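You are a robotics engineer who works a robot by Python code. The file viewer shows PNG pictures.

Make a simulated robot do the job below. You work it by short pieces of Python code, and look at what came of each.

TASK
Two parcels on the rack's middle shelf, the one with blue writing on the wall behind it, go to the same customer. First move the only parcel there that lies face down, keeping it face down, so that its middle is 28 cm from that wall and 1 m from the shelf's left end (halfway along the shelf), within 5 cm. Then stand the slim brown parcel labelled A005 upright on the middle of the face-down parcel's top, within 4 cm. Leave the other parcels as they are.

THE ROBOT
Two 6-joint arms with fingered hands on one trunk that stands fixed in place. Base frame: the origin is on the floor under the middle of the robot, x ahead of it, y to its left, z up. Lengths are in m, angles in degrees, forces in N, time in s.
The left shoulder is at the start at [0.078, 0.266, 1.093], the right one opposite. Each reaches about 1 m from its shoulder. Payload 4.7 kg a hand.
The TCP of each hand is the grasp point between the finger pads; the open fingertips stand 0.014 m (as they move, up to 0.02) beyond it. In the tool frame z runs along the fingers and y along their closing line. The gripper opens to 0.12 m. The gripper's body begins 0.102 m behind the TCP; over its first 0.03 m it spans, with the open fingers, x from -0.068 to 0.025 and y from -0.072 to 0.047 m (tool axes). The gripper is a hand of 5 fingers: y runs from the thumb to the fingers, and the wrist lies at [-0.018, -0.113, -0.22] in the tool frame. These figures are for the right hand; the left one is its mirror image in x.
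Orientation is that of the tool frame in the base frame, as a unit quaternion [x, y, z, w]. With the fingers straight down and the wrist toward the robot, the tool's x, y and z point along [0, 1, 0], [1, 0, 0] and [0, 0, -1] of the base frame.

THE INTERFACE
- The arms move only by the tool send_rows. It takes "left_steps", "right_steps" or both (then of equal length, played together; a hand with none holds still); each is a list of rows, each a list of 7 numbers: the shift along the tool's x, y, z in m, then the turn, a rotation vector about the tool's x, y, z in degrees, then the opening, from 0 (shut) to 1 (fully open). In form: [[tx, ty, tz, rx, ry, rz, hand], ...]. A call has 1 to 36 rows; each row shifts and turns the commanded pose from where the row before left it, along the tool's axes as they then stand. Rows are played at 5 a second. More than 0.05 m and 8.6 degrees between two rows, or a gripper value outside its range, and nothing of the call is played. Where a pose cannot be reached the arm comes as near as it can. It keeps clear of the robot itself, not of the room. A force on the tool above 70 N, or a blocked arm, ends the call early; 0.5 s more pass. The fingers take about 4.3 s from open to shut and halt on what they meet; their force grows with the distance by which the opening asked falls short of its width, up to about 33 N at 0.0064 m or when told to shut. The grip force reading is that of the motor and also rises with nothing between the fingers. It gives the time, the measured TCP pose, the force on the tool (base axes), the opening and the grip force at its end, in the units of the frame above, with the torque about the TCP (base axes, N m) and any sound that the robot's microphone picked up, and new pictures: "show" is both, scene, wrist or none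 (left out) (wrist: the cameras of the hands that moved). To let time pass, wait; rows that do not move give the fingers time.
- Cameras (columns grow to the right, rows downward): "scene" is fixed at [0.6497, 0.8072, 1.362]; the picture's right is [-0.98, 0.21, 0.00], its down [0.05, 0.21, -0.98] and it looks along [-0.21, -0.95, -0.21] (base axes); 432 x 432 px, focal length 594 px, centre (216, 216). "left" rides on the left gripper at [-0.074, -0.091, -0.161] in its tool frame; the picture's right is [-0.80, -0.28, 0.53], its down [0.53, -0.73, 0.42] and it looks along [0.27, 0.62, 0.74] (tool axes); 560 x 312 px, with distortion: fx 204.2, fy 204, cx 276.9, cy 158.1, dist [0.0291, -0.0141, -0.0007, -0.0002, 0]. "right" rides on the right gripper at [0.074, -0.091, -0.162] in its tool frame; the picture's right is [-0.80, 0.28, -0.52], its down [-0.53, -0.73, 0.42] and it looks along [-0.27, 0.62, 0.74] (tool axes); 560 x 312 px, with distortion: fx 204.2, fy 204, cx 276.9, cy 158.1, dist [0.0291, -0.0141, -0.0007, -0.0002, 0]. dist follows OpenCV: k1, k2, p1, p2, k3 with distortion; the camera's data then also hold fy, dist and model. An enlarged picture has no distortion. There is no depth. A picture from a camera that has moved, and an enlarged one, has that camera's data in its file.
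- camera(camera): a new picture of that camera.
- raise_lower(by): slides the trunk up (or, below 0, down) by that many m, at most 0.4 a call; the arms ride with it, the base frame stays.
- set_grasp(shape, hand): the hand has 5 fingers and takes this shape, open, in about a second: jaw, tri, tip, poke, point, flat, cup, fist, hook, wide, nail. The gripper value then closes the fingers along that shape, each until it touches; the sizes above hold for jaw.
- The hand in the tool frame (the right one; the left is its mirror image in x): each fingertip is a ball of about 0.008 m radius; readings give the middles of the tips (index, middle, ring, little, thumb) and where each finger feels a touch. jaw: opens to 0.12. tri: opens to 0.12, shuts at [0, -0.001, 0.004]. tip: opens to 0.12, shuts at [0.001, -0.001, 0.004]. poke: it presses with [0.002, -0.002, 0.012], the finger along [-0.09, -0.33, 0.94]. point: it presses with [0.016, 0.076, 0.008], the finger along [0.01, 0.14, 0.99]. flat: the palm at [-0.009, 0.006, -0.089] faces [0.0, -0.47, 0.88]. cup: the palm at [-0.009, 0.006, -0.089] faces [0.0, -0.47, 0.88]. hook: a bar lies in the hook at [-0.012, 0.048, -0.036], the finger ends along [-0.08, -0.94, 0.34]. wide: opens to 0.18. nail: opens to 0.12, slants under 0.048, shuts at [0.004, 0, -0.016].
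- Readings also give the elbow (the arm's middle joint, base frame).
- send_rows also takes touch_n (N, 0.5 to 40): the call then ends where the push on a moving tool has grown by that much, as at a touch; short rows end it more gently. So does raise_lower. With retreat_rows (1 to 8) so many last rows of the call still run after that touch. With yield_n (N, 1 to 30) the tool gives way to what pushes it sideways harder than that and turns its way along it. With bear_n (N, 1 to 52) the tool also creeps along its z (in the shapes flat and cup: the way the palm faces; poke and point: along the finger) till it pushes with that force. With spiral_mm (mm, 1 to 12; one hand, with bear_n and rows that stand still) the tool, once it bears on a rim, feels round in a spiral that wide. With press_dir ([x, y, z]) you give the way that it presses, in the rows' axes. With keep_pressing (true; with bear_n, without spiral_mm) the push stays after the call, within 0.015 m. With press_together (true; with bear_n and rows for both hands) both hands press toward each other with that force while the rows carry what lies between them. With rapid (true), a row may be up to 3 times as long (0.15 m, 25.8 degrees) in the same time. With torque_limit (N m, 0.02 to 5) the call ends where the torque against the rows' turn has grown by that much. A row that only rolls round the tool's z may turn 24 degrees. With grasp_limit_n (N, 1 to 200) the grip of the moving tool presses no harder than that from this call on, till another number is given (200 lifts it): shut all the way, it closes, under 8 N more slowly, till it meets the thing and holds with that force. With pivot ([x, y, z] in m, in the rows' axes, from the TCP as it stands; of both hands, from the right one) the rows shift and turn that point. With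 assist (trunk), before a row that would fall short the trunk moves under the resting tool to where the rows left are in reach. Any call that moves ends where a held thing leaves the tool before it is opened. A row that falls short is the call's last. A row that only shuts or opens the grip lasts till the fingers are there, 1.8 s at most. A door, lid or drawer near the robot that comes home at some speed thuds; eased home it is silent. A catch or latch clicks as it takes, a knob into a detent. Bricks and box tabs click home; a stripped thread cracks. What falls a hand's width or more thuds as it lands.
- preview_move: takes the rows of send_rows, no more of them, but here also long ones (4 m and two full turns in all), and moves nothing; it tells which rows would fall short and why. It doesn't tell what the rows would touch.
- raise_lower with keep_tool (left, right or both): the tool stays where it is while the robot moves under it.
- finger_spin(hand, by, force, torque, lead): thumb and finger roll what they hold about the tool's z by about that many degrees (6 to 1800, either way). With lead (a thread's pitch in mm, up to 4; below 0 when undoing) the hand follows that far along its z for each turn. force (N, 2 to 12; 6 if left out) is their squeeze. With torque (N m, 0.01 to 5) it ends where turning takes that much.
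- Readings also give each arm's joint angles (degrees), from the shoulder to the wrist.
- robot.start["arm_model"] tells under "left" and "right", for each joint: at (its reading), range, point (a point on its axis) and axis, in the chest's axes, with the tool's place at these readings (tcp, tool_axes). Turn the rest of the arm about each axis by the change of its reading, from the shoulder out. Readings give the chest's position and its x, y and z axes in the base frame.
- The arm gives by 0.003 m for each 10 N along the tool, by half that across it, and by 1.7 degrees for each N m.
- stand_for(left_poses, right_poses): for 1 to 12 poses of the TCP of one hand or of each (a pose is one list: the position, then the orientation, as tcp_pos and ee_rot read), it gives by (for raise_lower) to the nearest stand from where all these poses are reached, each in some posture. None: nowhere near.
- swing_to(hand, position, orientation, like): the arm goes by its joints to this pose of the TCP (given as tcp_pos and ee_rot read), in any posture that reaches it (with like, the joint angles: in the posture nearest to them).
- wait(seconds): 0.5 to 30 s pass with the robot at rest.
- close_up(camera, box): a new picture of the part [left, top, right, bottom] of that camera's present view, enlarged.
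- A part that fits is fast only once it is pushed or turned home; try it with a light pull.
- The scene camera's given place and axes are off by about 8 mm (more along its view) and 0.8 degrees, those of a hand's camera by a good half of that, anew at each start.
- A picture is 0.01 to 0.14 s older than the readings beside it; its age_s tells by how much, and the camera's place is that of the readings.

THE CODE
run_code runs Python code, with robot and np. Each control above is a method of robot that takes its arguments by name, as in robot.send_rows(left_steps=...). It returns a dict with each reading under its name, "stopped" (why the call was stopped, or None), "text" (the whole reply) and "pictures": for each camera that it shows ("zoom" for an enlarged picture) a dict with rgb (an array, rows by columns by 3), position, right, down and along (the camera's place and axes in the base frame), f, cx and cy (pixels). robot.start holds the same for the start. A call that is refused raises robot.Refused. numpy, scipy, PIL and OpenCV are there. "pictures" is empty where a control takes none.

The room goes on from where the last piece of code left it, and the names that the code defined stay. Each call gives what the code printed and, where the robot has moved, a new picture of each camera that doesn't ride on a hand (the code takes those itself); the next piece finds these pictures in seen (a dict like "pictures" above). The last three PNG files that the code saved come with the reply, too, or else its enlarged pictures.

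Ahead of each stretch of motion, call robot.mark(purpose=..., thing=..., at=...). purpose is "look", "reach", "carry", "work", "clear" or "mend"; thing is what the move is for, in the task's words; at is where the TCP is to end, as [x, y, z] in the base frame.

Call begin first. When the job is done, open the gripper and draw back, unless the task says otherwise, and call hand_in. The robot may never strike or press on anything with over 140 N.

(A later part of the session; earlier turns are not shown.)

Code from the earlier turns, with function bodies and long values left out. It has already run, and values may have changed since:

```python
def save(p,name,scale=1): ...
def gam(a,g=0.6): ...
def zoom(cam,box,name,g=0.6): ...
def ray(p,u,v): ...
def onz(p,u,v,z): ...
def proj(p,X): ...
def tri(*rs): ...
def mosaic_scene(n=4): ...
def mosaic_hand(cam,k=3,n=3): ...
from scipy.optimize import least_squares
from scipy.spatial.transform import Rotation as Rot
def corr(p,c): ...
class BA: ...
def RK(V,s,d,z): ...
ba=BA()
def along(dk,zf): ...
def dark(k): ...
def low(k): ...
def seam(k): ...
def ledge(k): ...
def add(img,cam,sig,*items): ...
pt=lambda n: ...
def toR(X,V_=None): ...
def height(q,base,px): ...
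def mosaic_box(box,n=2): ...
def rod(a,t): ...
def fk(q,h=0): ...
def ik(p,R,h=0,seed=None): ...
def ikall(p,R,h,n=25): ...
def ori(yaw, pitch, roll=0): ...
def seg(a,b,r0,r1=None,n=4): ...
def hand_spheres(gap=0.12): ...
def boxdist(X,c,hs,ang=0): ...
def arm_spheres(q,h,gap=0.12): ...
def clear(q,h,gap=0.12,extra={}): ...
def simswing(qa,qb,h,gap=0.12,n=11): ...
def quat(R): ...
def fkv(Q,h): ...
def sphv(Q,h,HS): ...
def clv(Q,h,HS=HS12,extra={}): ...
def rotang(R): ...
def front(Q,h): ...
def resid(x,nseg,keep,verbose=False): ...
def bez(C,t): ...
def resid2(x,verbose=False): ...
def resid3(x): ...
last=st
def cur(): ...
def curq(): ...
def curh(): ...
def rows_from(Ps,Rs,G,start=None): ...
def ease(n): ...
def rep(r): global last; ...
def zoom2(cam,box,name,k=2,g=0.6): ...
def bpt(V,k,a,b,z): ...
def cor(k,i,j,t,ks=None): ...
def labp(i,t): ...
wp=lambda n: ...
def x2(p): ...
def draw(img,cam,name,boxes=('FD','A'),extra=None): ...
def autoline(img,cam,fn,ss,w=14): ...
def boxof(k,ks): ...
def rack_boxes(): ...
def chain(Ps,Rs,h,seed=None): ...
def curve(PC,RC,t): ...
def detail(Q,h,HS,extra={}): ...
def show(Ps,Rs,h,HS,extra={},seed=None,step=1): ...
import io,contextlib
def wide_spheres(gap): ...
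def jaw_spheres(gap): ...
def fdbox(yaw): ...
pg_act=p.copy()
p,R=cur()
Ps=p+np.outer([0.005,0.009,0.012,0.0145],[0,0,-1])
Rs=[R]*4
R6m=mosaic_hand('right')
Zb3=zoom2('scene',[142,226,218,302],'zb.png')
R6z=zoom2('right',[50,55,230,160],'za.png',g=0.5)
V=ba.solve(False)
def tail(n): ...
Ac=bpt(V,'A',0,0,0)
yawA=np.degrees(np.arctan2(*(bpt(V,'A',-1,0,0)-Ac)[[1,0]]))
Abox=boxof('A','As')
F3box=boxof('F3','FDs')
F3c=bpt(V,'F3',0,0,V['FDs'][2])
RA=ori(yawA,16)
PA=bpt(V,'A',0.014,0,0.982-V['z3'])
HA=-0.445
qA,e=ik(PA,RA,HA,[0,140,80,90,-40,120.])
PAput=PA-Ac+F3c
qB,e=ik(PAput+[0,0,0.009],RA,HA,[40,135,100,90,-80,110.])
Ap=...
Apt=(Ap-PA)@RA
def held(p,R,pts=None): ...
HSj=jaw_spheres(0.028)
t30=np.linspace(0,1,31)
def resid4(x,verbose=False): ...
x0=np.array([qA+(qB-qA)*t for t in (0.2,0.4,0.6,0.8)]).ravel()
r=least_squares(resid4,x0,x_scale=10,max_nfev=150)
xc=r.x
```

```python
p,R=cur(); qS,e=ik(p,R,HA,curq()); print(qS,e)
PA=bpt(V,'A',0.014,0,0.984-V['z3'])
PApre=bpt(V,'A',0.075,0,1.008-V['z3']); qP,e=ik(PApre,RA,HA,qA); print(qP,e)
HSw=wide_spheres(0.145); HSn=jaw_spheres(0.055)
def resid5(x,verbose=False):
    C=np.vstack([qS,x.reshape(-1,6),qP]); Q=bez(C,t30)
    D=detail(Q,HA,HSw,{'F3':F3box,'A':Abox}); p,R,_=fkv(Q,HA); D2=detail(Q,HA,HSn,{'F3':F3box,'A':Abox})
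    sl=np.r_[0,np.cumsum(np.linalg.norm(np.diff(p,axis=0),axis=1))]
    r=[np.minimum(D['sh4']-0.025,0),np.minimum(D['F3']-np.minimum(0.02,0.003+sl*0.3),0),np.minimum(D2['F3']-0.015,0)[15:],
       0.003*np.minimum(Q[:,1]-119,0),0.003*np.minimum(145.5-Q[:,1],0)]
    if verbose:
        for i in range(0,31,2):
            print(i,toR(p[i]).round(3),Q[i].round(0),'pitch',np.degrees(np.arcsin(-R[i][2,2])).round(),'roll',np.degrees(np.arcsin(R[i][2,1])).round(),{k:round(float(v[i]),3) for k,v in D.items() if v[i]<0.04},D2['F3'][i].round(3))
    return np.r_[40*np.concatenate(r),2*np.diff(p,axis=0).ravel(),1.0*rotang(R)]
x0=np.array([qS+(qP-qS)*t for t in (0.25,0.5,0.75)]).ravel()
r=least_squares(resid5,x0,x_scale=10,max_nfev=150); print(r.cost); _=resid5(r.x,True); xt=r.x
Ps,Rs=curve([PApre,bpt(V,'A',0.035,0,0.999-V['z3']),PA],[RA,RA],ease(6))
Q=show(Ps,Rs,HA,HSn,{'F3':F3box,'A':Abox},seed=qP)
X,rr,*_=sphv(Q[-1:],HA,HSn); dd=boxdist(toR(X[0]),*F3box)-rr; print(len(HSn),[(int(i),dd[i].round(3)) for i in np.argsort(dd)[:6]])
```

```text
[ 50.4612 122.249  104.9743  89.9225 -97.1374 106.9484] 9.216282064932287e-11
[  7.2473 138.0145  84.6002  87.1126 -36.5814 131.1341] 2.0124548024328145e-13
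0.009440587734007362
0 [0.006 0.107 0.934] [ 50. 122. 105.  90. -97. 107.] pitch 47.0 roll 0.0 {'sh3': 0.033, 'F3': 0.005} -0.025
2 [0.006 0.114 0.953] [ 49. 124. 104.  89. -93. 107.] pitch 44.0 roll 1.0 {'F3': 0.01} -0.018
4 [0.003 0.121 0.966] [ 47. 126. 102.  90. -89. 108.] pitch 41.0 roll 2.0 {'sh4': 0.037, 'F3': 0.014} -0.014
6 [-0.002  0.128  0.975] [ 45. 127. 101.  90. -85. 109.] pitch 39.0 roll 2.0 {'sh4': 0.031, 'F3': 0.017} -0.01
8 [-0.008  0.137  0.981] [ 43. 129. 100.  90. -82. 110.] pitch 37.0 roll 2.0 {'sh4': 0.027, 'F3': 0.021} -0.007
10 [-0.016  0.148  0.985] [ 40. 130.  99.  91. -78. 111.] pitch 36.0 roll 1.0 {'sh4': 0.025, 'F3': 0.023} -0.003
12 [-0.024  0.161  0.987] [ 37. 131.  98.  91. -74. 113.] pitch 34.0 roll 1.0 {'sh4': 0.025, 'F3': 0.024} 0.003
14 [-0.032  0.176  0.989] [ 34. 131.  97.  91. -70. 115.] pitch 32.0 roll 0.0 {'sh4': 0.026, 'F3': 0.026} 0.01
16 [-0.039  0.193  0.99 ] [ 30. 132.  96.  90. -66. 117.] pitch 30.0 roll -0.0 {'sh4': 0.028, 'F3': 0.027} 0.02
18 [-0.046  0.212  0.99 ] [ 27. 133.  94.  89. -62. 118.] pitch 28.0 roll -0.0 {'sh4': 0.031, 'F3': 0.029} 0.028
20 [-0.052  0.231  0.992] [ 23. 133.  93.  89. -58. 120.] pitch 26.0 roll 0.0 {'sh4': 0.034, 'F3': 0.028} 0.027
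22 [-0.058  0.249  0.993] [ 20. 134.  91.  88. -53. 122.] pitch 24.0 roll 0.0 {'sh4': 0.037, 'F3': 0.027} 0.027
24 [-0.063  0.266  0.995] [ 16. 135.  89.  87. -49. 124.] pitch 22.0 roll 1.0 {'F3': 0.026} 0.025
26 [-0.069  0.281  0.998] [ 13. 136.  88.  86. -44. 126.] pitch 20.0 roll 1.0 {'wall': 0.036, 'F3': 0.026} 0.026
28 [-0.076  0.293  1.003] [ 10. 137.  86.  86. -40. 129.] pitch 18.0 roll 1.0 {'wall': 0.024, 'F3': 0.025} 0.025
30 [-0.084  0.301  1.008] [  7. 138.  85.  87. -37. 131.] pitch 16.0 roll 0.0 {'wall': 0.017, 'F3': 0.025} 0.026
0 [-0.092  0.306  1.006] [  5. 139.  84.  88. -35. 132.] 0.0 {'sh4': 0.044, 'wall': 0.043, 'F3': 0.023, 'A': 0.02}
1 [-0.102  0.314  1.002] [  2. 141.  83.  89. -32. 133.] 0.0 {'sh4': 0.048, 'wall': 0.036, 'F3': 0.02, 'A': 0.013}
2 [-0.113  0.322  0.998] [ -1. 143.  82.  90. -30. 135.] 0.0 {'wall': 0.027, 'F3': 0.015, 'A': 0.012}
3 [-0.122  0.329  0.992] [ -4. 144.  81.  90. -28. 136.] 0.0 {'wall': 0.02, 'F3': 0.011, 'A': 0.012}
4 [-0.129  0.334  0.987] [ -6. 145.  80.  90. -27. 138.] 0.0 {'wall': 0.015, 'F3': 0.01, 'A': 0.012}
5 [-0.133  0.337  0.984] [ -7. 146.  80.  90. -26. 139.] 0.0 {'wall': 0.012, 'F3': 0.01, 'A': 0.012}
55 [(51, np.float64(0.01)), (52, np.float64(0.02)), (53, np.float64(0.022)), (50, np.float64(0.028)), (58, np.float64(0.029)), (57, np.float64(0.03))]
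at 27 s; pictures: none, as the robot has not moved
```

```python
robot.mark(purpose='reach',thing='parcel A005',at=[float(v) for v in PA])
rep(robot.raise_lower(by=0.055,keep_tool='right'))
p,R=cur(); t=ease(17)
Ps,Rs,_=fkv(bez(np.vstack([qS,xt.reshape(-1,6),qP]),t),HA)
G=np.interp(np.arange(17),[0,5,15],[0.8,0.8,0.3])
rows=rows_from(Ps,Rs,G); pv=robot.preview_move(right_steps=rows)['text']; print(pv, np.array(rows[:2]))
if pv.startswith('every row') and last['stopped'] is None:
    rep(robot.send_rows(right_steps=rows))
    print(last['right_fingertips'])
    R7m=mosaic_hand('right'); draw(R7m,'cr','R3.png',('A','F3'))
    H5=mosaic_box([30,150,240,360],3); p,R=cur(); draw(H5,'cs','H2.png',('A','F3'),extra=np.array(last['right_fingertips'])@R.T+p)
```

```text
stopped None t 28.1
tcp [ 0.4223 -0.5903  0.9343] rack [0.0065 0.1068 0.9343] z [ 0.6754  0.1317 -0.7256] y [ 0.1939 -0.981   0.0024]
q [ 50.6 122.4 104.8  89.8 -97.2 106.7] h -0.4457 F [0.2, -0.2, -0.3] gap 0.1453 gf 0.1
every row is in reach
right fingertips at the last pose, as now bent (base frame): [[0.635, -0.743, 1.014], [0.63, -0.743, 0.995], [0.621, -0.746, 0.977], [0.594, -0.747, 0.966], [0.609, -0.584, 1.007]] [[ 0.0085  0.0032 -0.0058 -0.5212  1.4782 -0.3992  0.8   ]
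 [ 0.0095  0.0035 -0.0052 -0.6274  1.7268 -0.2928  0.8   ]]
stopped None t 32.1
tcp [ 0.6242 -0.6629  1.006 ] rack [-0.0847  0.301   1.006 ] z [ 0.9484  0.1419 -0.2836] y [ 0.1484 -0.9889  0.0013]
q [  7.2 138.2  84.2  88.1 -36.8 129.9] h -0.4459 F [0.2, 0.5, -1.3] gap 0.0505 gf 0.2
[[0.0075, 0.0323, 0.0047], [-0.0131, 0.035, 0.0039], [-0.0316, 0.0365, 0.0004], [-0.0512, 0.0386, -0.0137], [0.0007, -0.0323, 0.0019]]
at 32 s; pictures: scene, R3.png, H2.png
```

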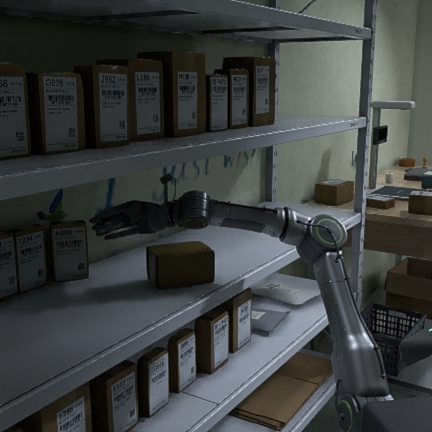

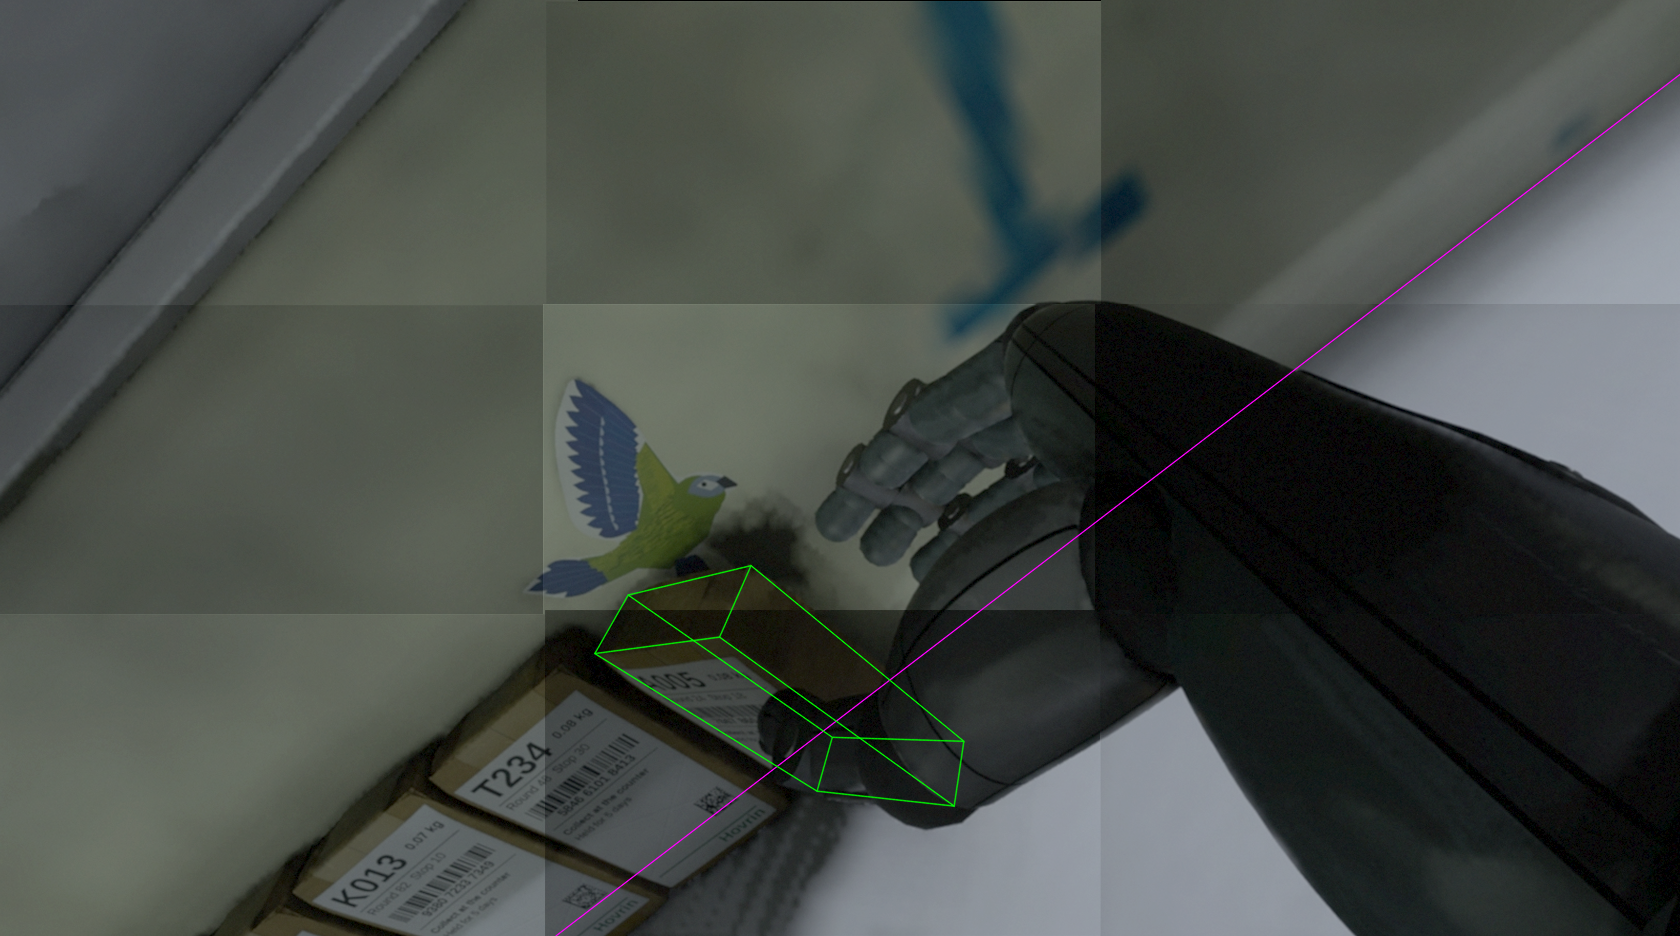

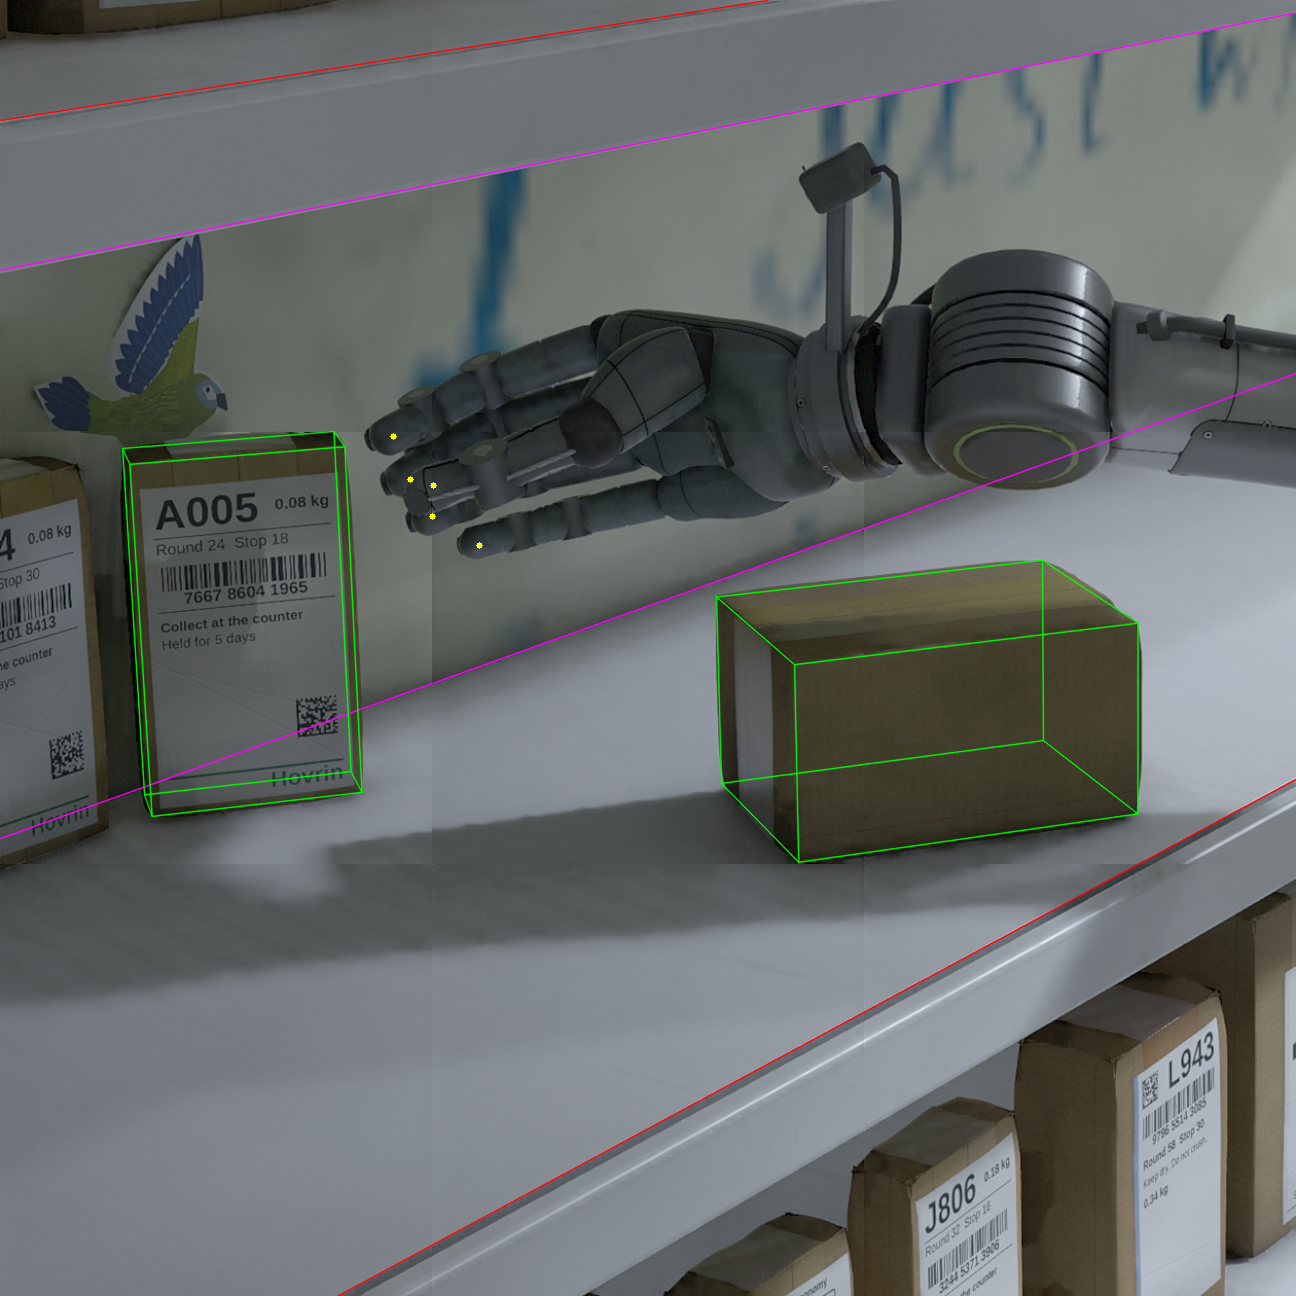

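```python
p,R=cur()
Ps,Rs=curve([p,bpt(V,'A',0.035,0,0.997-V['z3']),PA],[R,RA],ease(7))
rows=rows_from(Ps,Rs,0.3); pv=robot.preview_move(right_steps=rows)['text']; print(pv)
if pv.startswith('every row'):
    rep(robot.send_rows(right_steps=rows))
    p,R=cur(); print(last['right_fingertips'], 'A centre in tool',R.T@(Ac+[0,0,0.108]-p))
    R8z=zoom2('right',[190,140,400,257],'za.png',g=0.45); draw(R8z,'cr','R3.png',('A',))
    H5=mosaic_box([30,150,240,360],3); draw(H5,'cs','H2.png',('A','F3'),extra=np.array(last['right_fingertips'])@R.T+p)
```

```text
every row is in reach
right fingertips at the last pose, as now bent (base frame): [[0.696, -0.685, 0.99], [0.69, -0.689, 0.971], [0.681, -0.691, 0.953], [0.663, -0.697, 0.939], [0.682, -0.622, 0.984]]
stopped None t 34.1
tcp [ 0.6834 -0.6546  0.9844] rack [-0.1324  0.3371  0.9844] z [ 0.9503  0.1453 -0.2753] y [ 0.1508 -0.9886 -0.0012]
q [ -7.  145.5  79.5  91.1 -25.9 137.2] h -0.4459 F [0.2, 0.6, 0.0] gap 0.0542 gf 0.0
[[0.007, 0.0356, 0.0049], [-0.0132, 0.0359, 0.0034], [-0.0316, 0.0365, 0.0004], [-0.0512, 0.0386, -0.0137], [-0.0006, -0.0359, 0.0033]] A centre in tool [ 0.0041 -0.0006  0.0142]
at 34 s; pictures: scene, za.png, R3.png, H2.png
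```

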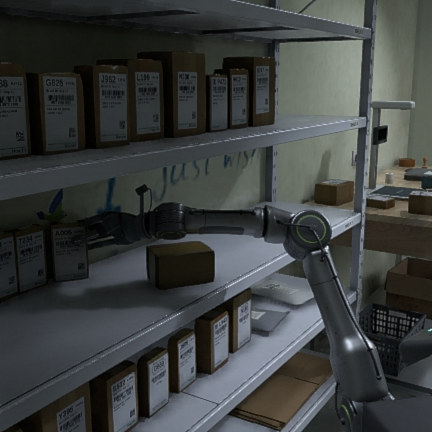

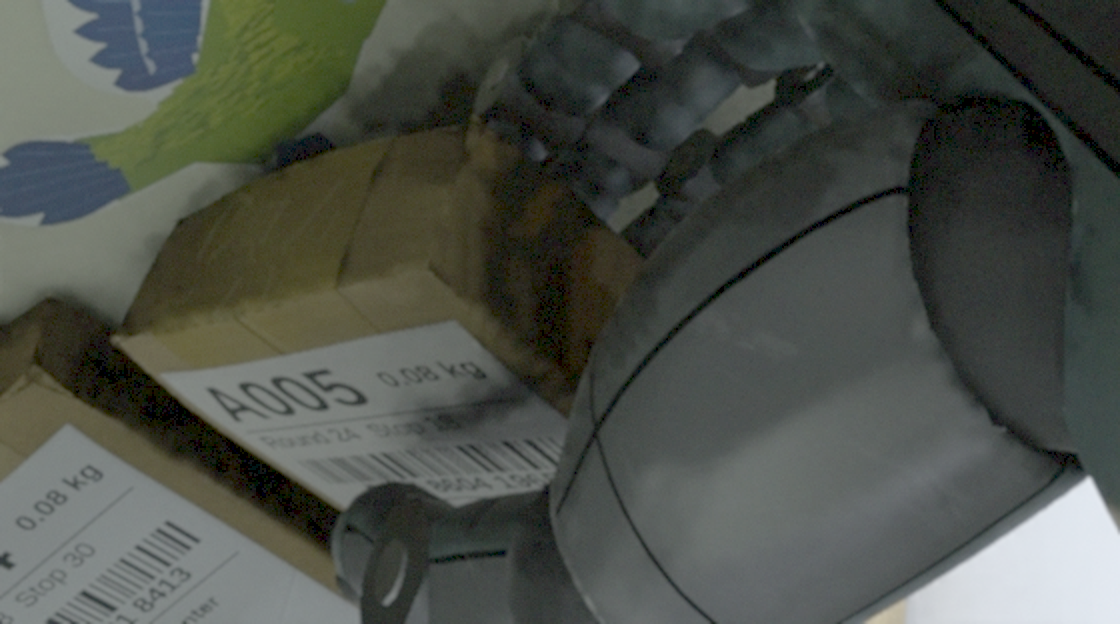

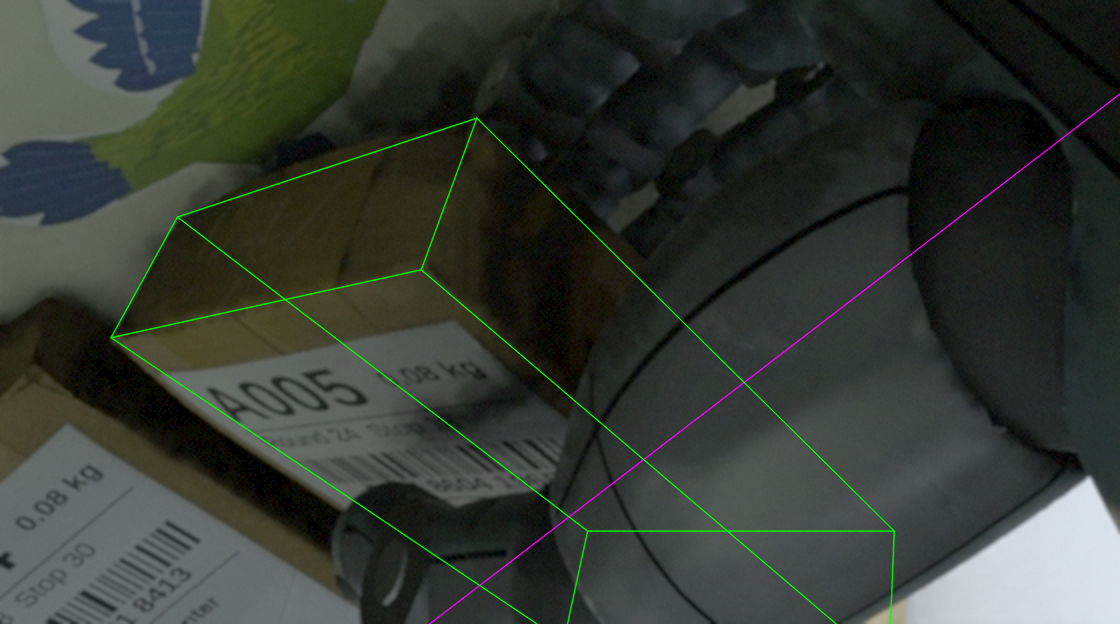

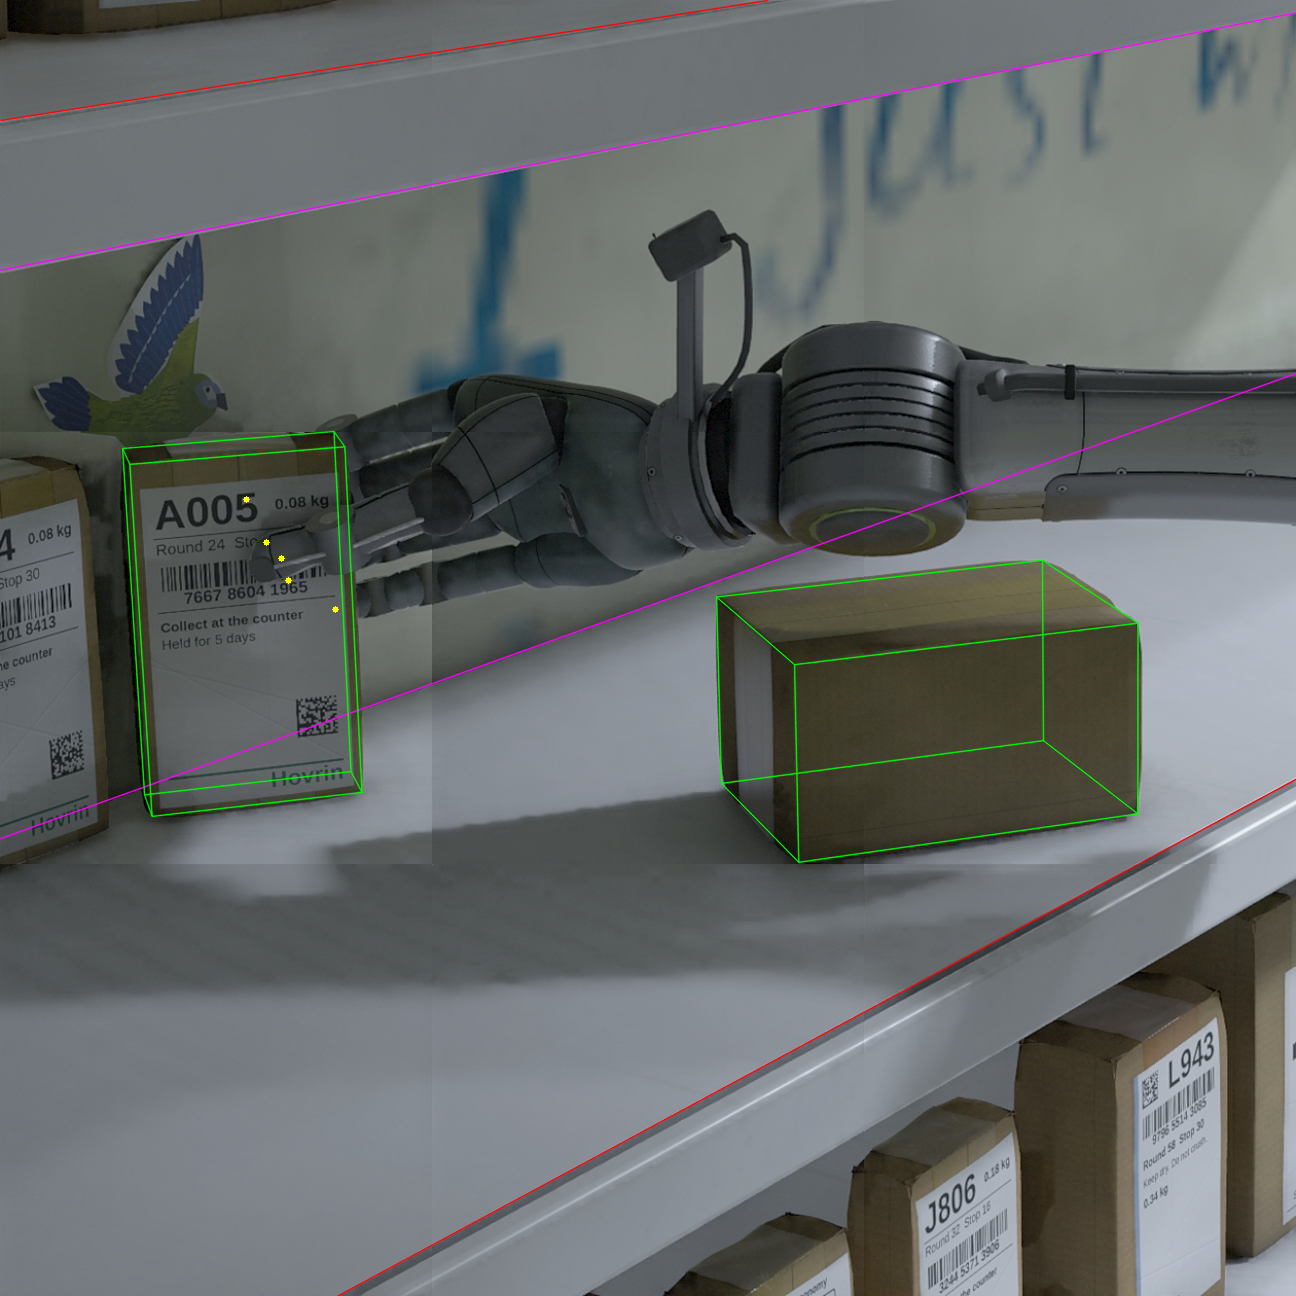

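```python
rep(robot.send_rows(right_steps=[[0,0,0,0,0,0,0.0]]*2,grasp_limit_n=9))
p,R=cur(); print(last['right_fingertips'],last['right_moment'])
R9z=zoom2('right',[190,140,400,257],'za.png',g=0.45); draw(R9z,'cr','R3.png',('A',))
Za2=zoom2('scene',[30,212,104,286],'zb.png'); draw(Za2,'cs','zb.png',('A',))
```

```text
stopped None t 36.1
tcp [ 0.6836 -0.6547  0.9842] rack [-0.1325  0.3373  0.9842] z [ 0.9503  0.1453 -0.2753] y [ 0.1508 -0.9886 -0.0012]
q [ -7.  145.5  79.4  91.1 -25.9 137.2] h -0.4459 F [0.0, 0.1, -0.3] gap 0.0262 gf 8.7
right_touch [[0.0062, 0.0149, 0.0048], [-0.0126, 0.0123, 0.005], None, [-0.0505, 0.0121, -0.0135], [0.0003, -0.0179, 0.0034]]
[[0.0068, 0.0202, 0.0055], [-0.0128, 0.0199, 0.0055], [-0.0331, 0.0197, -0.0004], [-0.0503, 0.0182, -0.0149], [0.0015, -0.0263, 0.0038]] [-0.03, -0.02, -0.01]
at 36 s; pictures: scene, za.png, R3.png, zb.png
```

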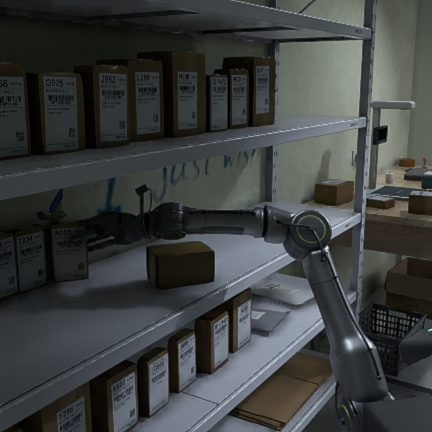

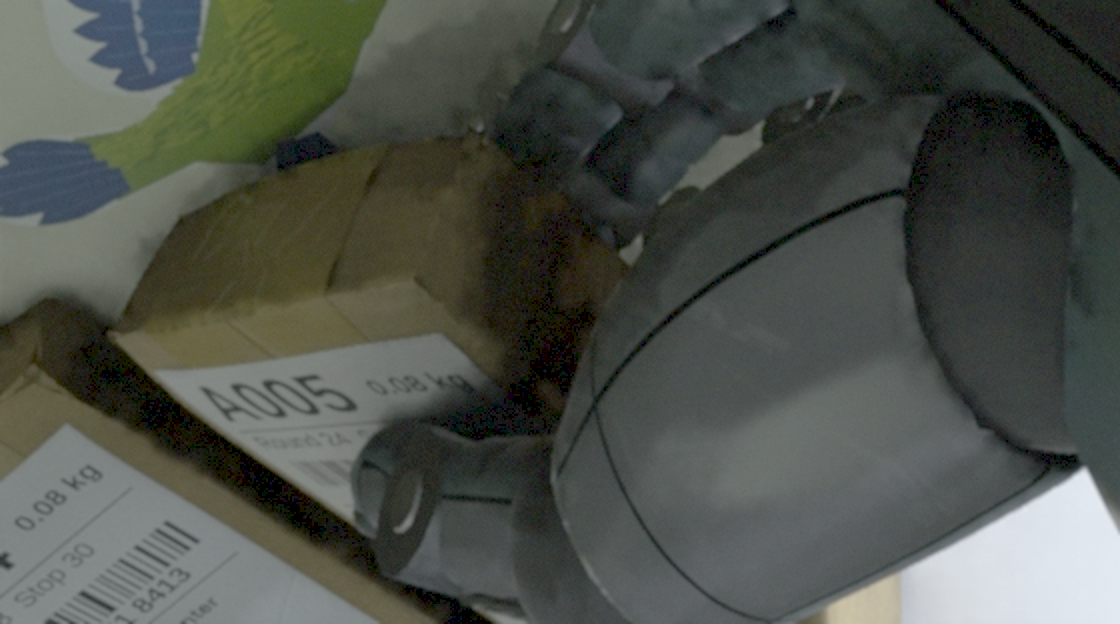

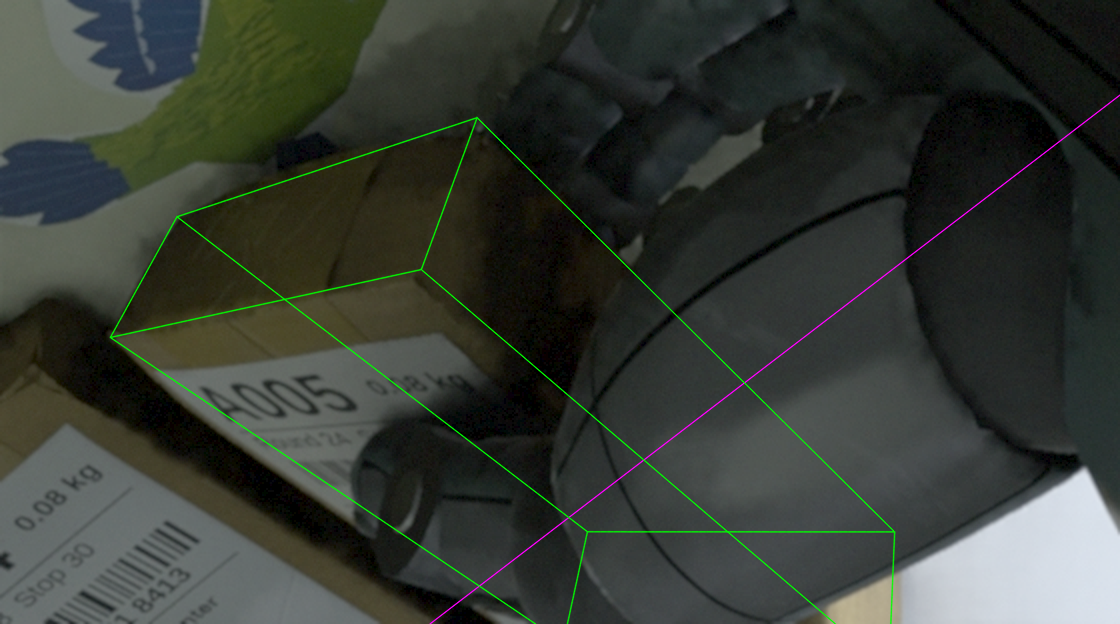

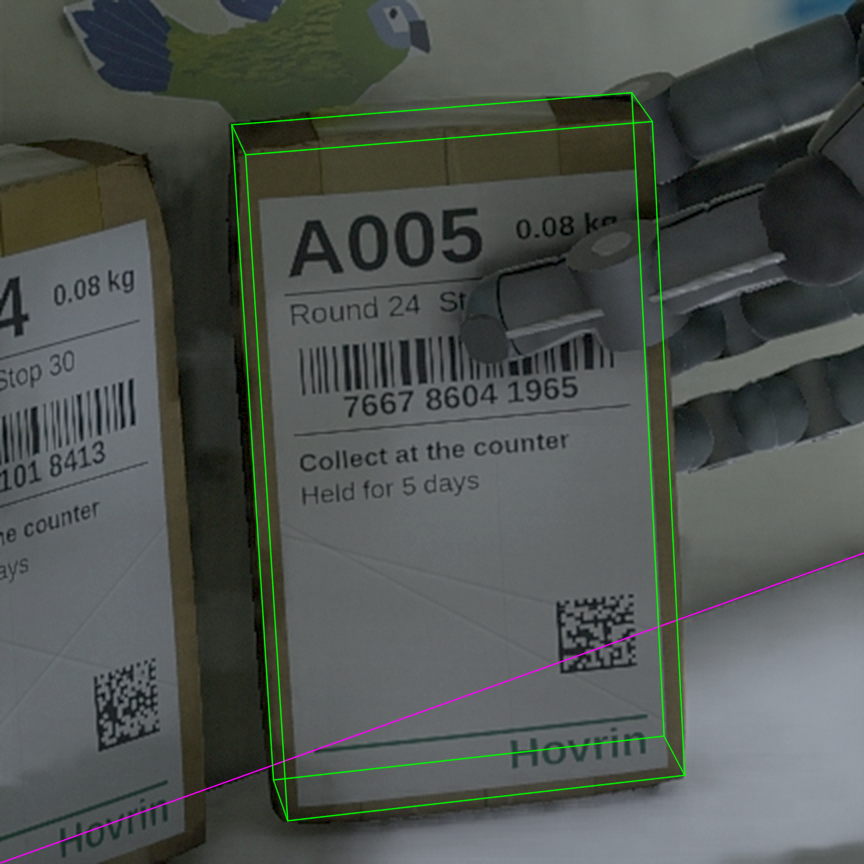

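```python
p,R=cur(); PA,RA=p.copy(),R.copy(); HA=curh()
Apt=(Ap-PA)@RA
qA,e=ik(PA,RA,HA,curq()); PAput=PA-Ac+F3c
qB,e=ik(PAput+[0,0,0.011],RA,HA,qB)
def resid4(x,verbose=False):
    C=np.vstack([qA,x.reshape(-1,6),qB]); Q=bez(C,t30)
    D=detail(Q,HA,HSj,{'F3':F3box}); p,R,_=fkv(Q,HA); Hd=held(p,R)
    sl=np.r_[0,np.cumsum(np.linalg.norm(np.diff(p,axis=0),axis=1))]; rem=sl[-1]-sl
    r=[np.minimum(D['sh4']-0.018,0),np.minimum(D['F3']-np.minimum(0.02,0.009+sl*0.5),0),np.minimum(D['wall']-0.012,0),
       np.minimum(Hd['F3']-np.minimum(0.016,0.01+rem*0.2),0),np.minimum(Hd['sh3']-np.minimum(0.01,sl*0.5-0.001),0),np.minimum(Hd['wall']-np.minimum(0.02,0.008+sl*0.5),0),np.minimum(Hd['row']-0.02,0),
       0.003*np.minimum(Q[:,1]-119,0),0.003*np.minimum(145.8-Q[:,1],0)]
    if verbose:
        for i in range(0,31,2):
            tilt=np.degrees(np.arccos(np.clip((R[i]@RA.T)[2,2],-1,1)))
            print(i,toR(p[i]).round(3),Q[i].round(0),'tilt',tilt.round(1),{k:round(float(v[i]),3) for k,v in D.items() if v[i]<0.04},{k:round(float(v[i]),3) for k,v in Hd.items() if v[i]<0.03})
    return np.r_[40*np.concatenate(r),2*np.diff(p,axis=0).ravel(),0.45*rotang(R)]
r=least_squares(resid4,xc,x_scale=10,max_nfev=200); print(r.cost); _=resid4(r.x,True); xc=r.x
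Ps,Rs,_=fkv(bez(np.vstack([qA,xc.reshape(-1,6),qB]),ease(22)),HA)
rows=rows_from(Ps,Rs,0.0); print(robot.preview_move(right_steps=rows)['text'])
```

```text
0.0076903302326799105
0 [-0.132  0.337  0.984] [ -7. 145.  80.  91. -26. 138.] tilt 0.0 {'wall': 0.019, 'F3': 0.01} {'sh3': -0.0, 'wall': 0.009, 'row': 0.021}
2 [-0.129  0.324  1.002] [ -5. 146.  80.  92. -28. 135.] tilt 0.7 {'wall': 0.033, 'F3': 0.02} {'sh3': 0.017, 'wall': 0.021, 'row': 0.028}
4 [-0.122  0.309  1.015] [ -1. 145.  82.  89. -31. 136.] tilt 1.4 {'sh4': 0.038, 'F3': 0.03} {}
6 [-0.113  0.292  1.026] [  4. 143.  85.  85. -33. 139.] tilt 2.8 {'sh4': 0.032, 'F3': 0.035} {}
8 [-0.103  0.274  1.036] [  9. 141.  89.  79. -37. 142.] tilt 4.9 {'sh4': 0.029} {}
10 [-0.093  0.254  1.045] [ 15. 138.  93.  73. -41. 144.] tilt 7.4 {'sh4': 0.028} {}
12 [-0.085  0.234  1.055] [ 21. 135.  97.  67. -45. 146.] tilt 10.2 {'sh4': 0.027} {}
14 [-0.077  0.214  1.065] [ 27. 132. 100.  63. -50. 146.] tilt 12.8 {'sh4': 0.026} {}
16 [-0.068  0.194  1.074] [ 33. 129. 103.  61. -54. 145.] tilt 14.7 {'sh4': 0.024} {'F3': 0.026}
18 [-0.058  0.177  1.081] [ 38. 127. 105.  61. -59. 143.] tilt 15.6 {'sh4': 0.02} {'F3': 0.016}
20 [-0.048  0.162  1.085] [ 42. 126. 106.  62. -63. 139.] tilt 15.2 {'sh4': 0.018} {'F3': 0.018}
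22 [-0.037  0.149  1.086] [ 46. 125. 107.  65. -67. 136.] tilt 13.5 {'sh4': 0.018} {'F3': 0.019}
24 [-0.025  0.137  1.085] [ 50. 124. 106.  69. -71. 132.] tilt 10.7 {'sh4': 0.019} {'F3': 0.018}
26 [-0.014  0.126  1.082] [ 52. 125. 105.  74. -74. 128.] tilt 7.3 {'sh4': 0.021} {'F3': 0.016}
28 [-0.002  0.115  1.079] [ 54. 126. 103.  79. -76. 125.] tilt 3.6 {'sh4': 0.023} {'F3': 0.014}
30 [0.01  0.105 1.074] [ 55. 127. 101.  84. -79. 122.] tilt 0.0 {'sh4': 0.025} {'F3': 0.011}
every row is in reach
right fingertips at the last pose, as now bent (base frame): [[0.429, -0.609, 1.079], [0.423, -0.61, 1.06], [0.413, -0.611, 1.042], [0.395, -0.612, 1.029], [0.419, -0.564, 1.074]]
at 36 s; pictures: scene
```

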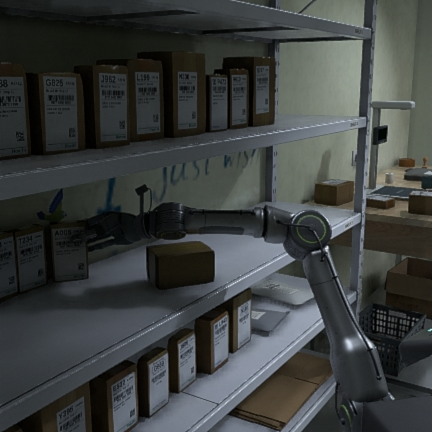

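```python
Apd=np.array([bpt(V,'A',i*V['As'][0]/2,j*V['As'][1]/2-0.002,t*V['As'][2]) for i in np.linspace(-1,1,15) for j in np.linspace(-1,1,5) for t in(0,.05,.1,.2)])
m=held(Ps,Rs,(Apd-PA)@RA)['F3']; print(m.round(3))
if m.min()>0.0105:
    robot.mark(purpose='carry',thing='parcel A005',at=[float(v) for v in PAput])
    rep(robot.send_rows(right_steps=rows))
    print(last['right_fingertips'])
    R10z=zoom2('right',[190,140,400,257],'za.png',g=0.55)
    H6=mosaic_box([120,160,260,300],3); draw(H6,'cs','H2.png',('F3',),extra=Apt@cur()[1].T+cur()[0])
```

```text
[0.14  0.134 0.126 0.117 0.106 0.094 0.081 0.068 0.056 0.044 0.032 0.021 0.015 0.018 0.019 0.018 0.017 0.016 0.015 0.013 0.012 0.011]
stopped None t 41.0
tcp [ 0.4188 -0.5913  1.0737] rack [0.0097 0.1051 1.0737] z [ 0.951   0.1441 -0.2737] y [ 0.1492 -0.9888 -0.0023]
q [ 54.2 127.5 101.1  84.2 -78.8 122.2] h -0.4459 F [0.3, 0.3, -1.5] gap 0.0241 gf 9.3
right_touch [[0.0073, 0.0128, 0.0049], [-0.0123, 0.0134, 0.0046], None, [-0.0511, 0.0115, -0.0137], [0.0005, -0.0202, 0.0046]]
[[0.0057, 0.0189, 0.0052], [-0.0128, 0.0193, 0.0041], [-0.0331, 0.0197, -0.0004], [-0.0503, 0.0171, -0.0155], [-0.0002, -0.0263, 0.0048]]
at 41 s; pictures: scene, za.png, H2.png
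```

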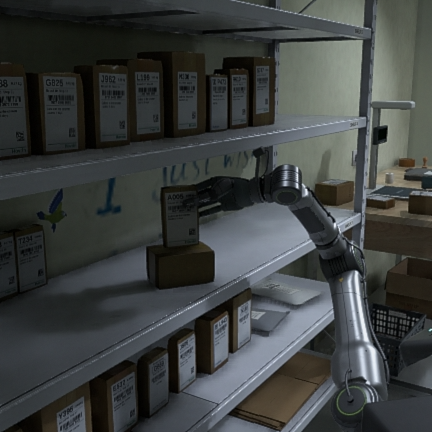

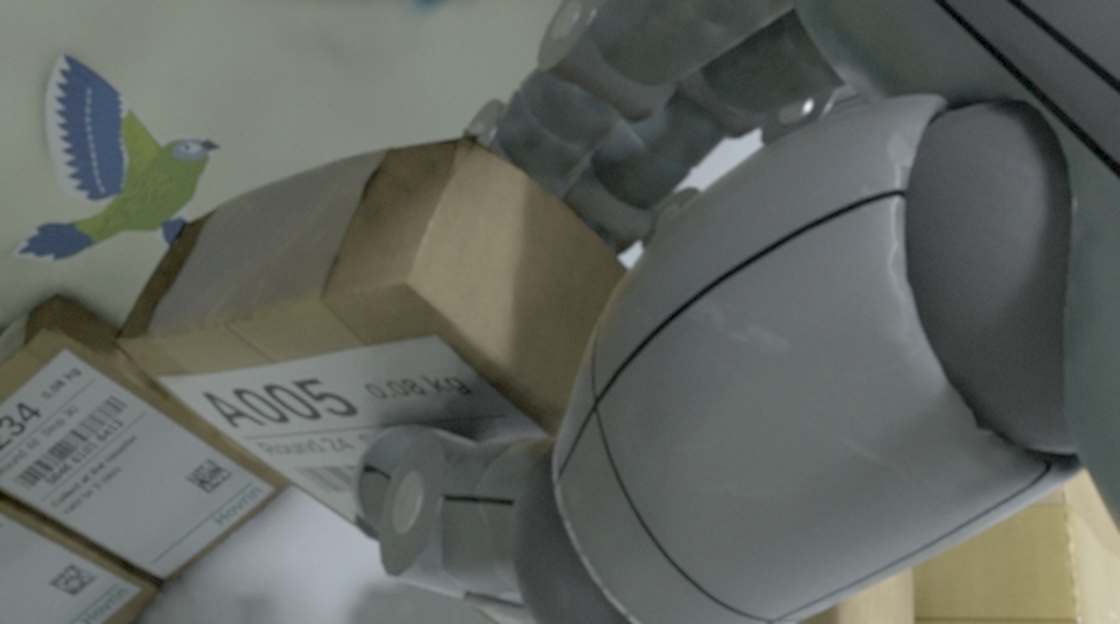

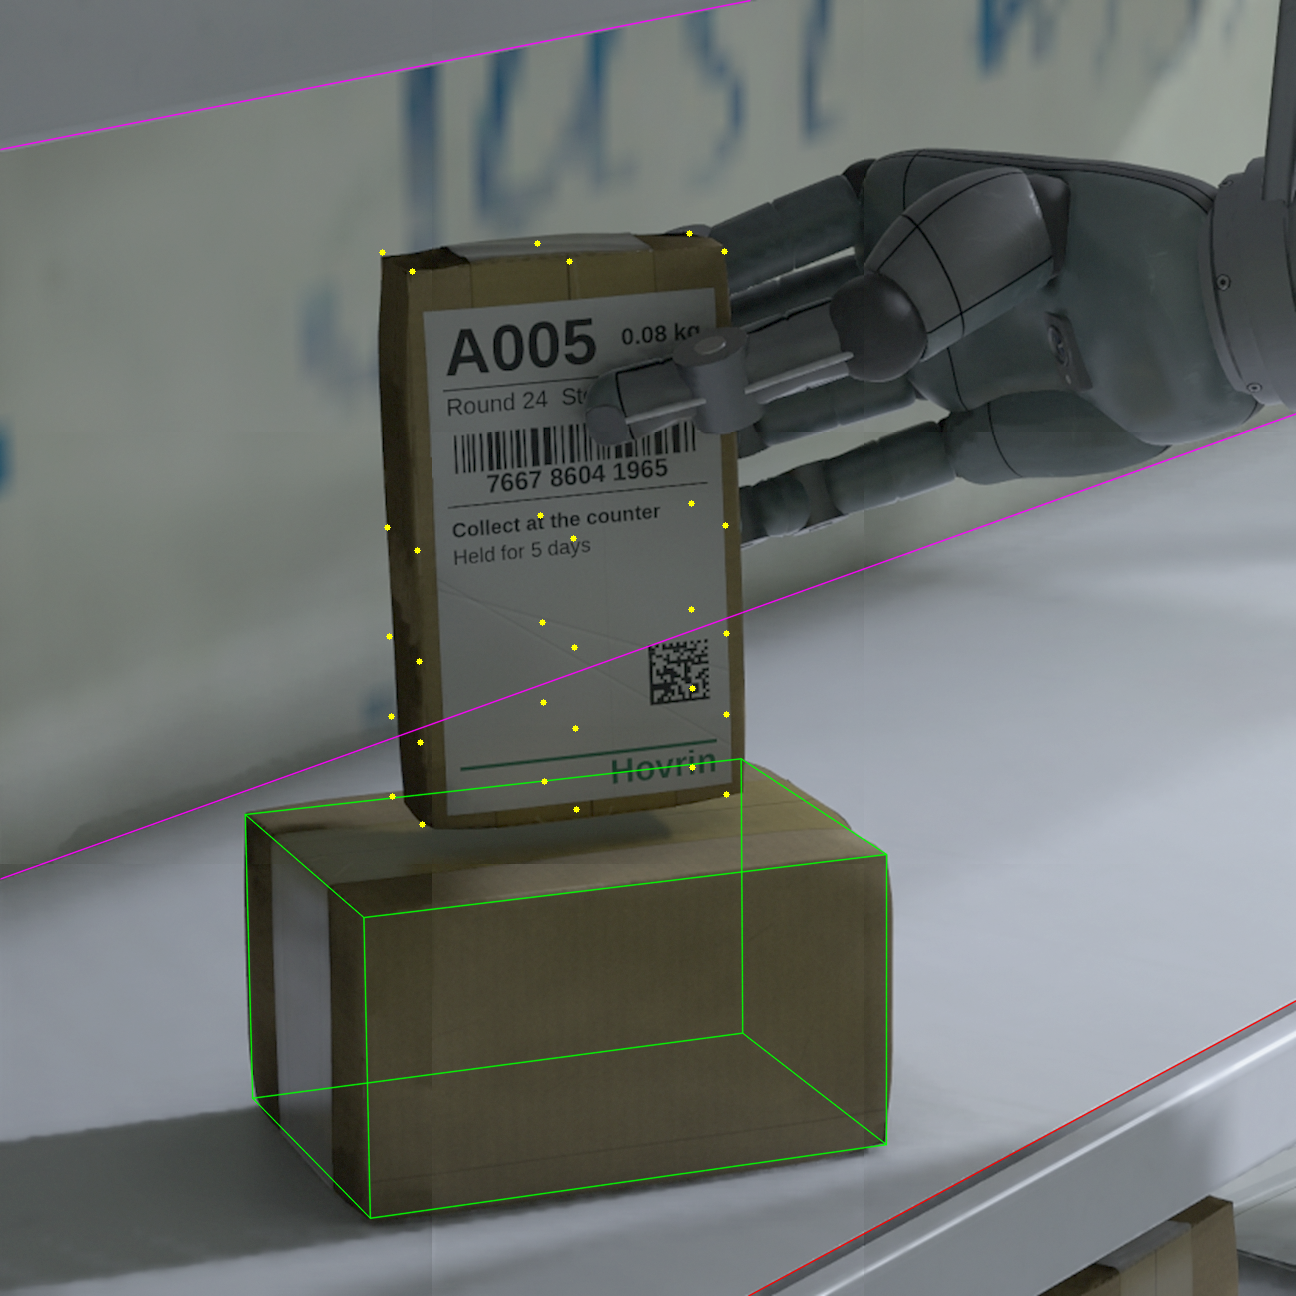

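```python
w,th_,hh=V['As']; lw,l0,l1=V['lab']
LP={'TL':(-lw,-th_/2,l1),'TR':(lw,-th_/2,l1),'BR':(lw,-th_/2,l0),'BL':(-lw,-th_/2,l0),'flt':(-w/2,-th_/2,hh),'frt':(w/2,-th_/2,hh),'brt':(w/2,th_/2,hh),'blt':(-w/2,th_/2,hh),'frb':(w/2,-th_/2,0),'flb':(-w/2,-th_/2,0),'brb':(w/2,th_/2,0)}
B0=np.c_[bpt(V,'A',1,0,0)-Ac,bpt(V,'A',0,1,0)-Ac,[0,0,1]]
def fitA(obs,c0):
    def f(x):
        B=Rot.from_rotvec(x[3:]).as_matrix()@B0
        return np.concatenate([(proj(corr(img,V[cam]),x[:3]+B@LP[k])[0]-px)/sg for img,cam,sg,d in obs for k,px in d.items()])
    r=least_squares(f,np.r_[c0,0,0,0]); print('res',r.fun.round(1),'sd',np.sqrt(np.diag(np.linalg.inv(r.jac.T@r.jac))))
    return r.x
x=fitA([(H6,'cs',2,{'TL':(424,312),'TR':(714,288),'BR':(731,783),'BL':(448,816),'blt':(383,256),'frb':(743,793)}),
        (R10z,'cr',5,{'TL':(159,377),'TR':(437,336),'flt':(116,338),'frt':(407,284),'brt':(470,136)})],F3c)
print('bottom centre - target',x[:3]-F3c,'rot',np.degrees(x[3:]))
p,R=cur()
up=Rot.from_rotvec(x[3:]).apply([0,0,1]); ax=np.cross(up,[0,0,1]); Rc_=Rot.from_rotvec(ax).as_matrix()
Pf=F3c+Rc_@(p-x[:3]); Rf=Rc_@R; print(Pf-p)
Q=show([Pf+[0,0,0.004],Pf,Pf-[0,0,0.003]],[Rf]*3,HA,HSj,{'F3':F3box})
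```

```text
res [-0.   0.5  0.5  0.4  0.3  0.1 -0.7 -0.4  0.5  0.8  0.2  0.4  0.1 -1.4 -0.1 -1.3 -1.3  0.9 -0.7  0.6 -0.2 -0.9] sd [0.0004 0.0014 0.0002 0.0097 0.0027 0.0089]
bottom centre - target [-0.0033  0.004   0.0107] rot [ 0.9161  1.4069 -2.1507]
[ 0.0007 -0.0023 -0.0109]
0 [0.011 0.107 1.067] [ 61. 120. 104.  77. -86. 122.] 0.0 {'sh4': 0.027}
1 [0.011 0.107 1.063] [ 64. 117. 105.  75. -89. 121.] 0.0 {'sh4': 0.028}
2 [0.011 0.107 1.06 ] [ 68. 113. 106.  73. -94. 120.] 0.0 {'sh3': 0.032, 'sh4': 0.029, 'F3': 0.049}
at 41 s; pictures: none, as the robot has not moved
```

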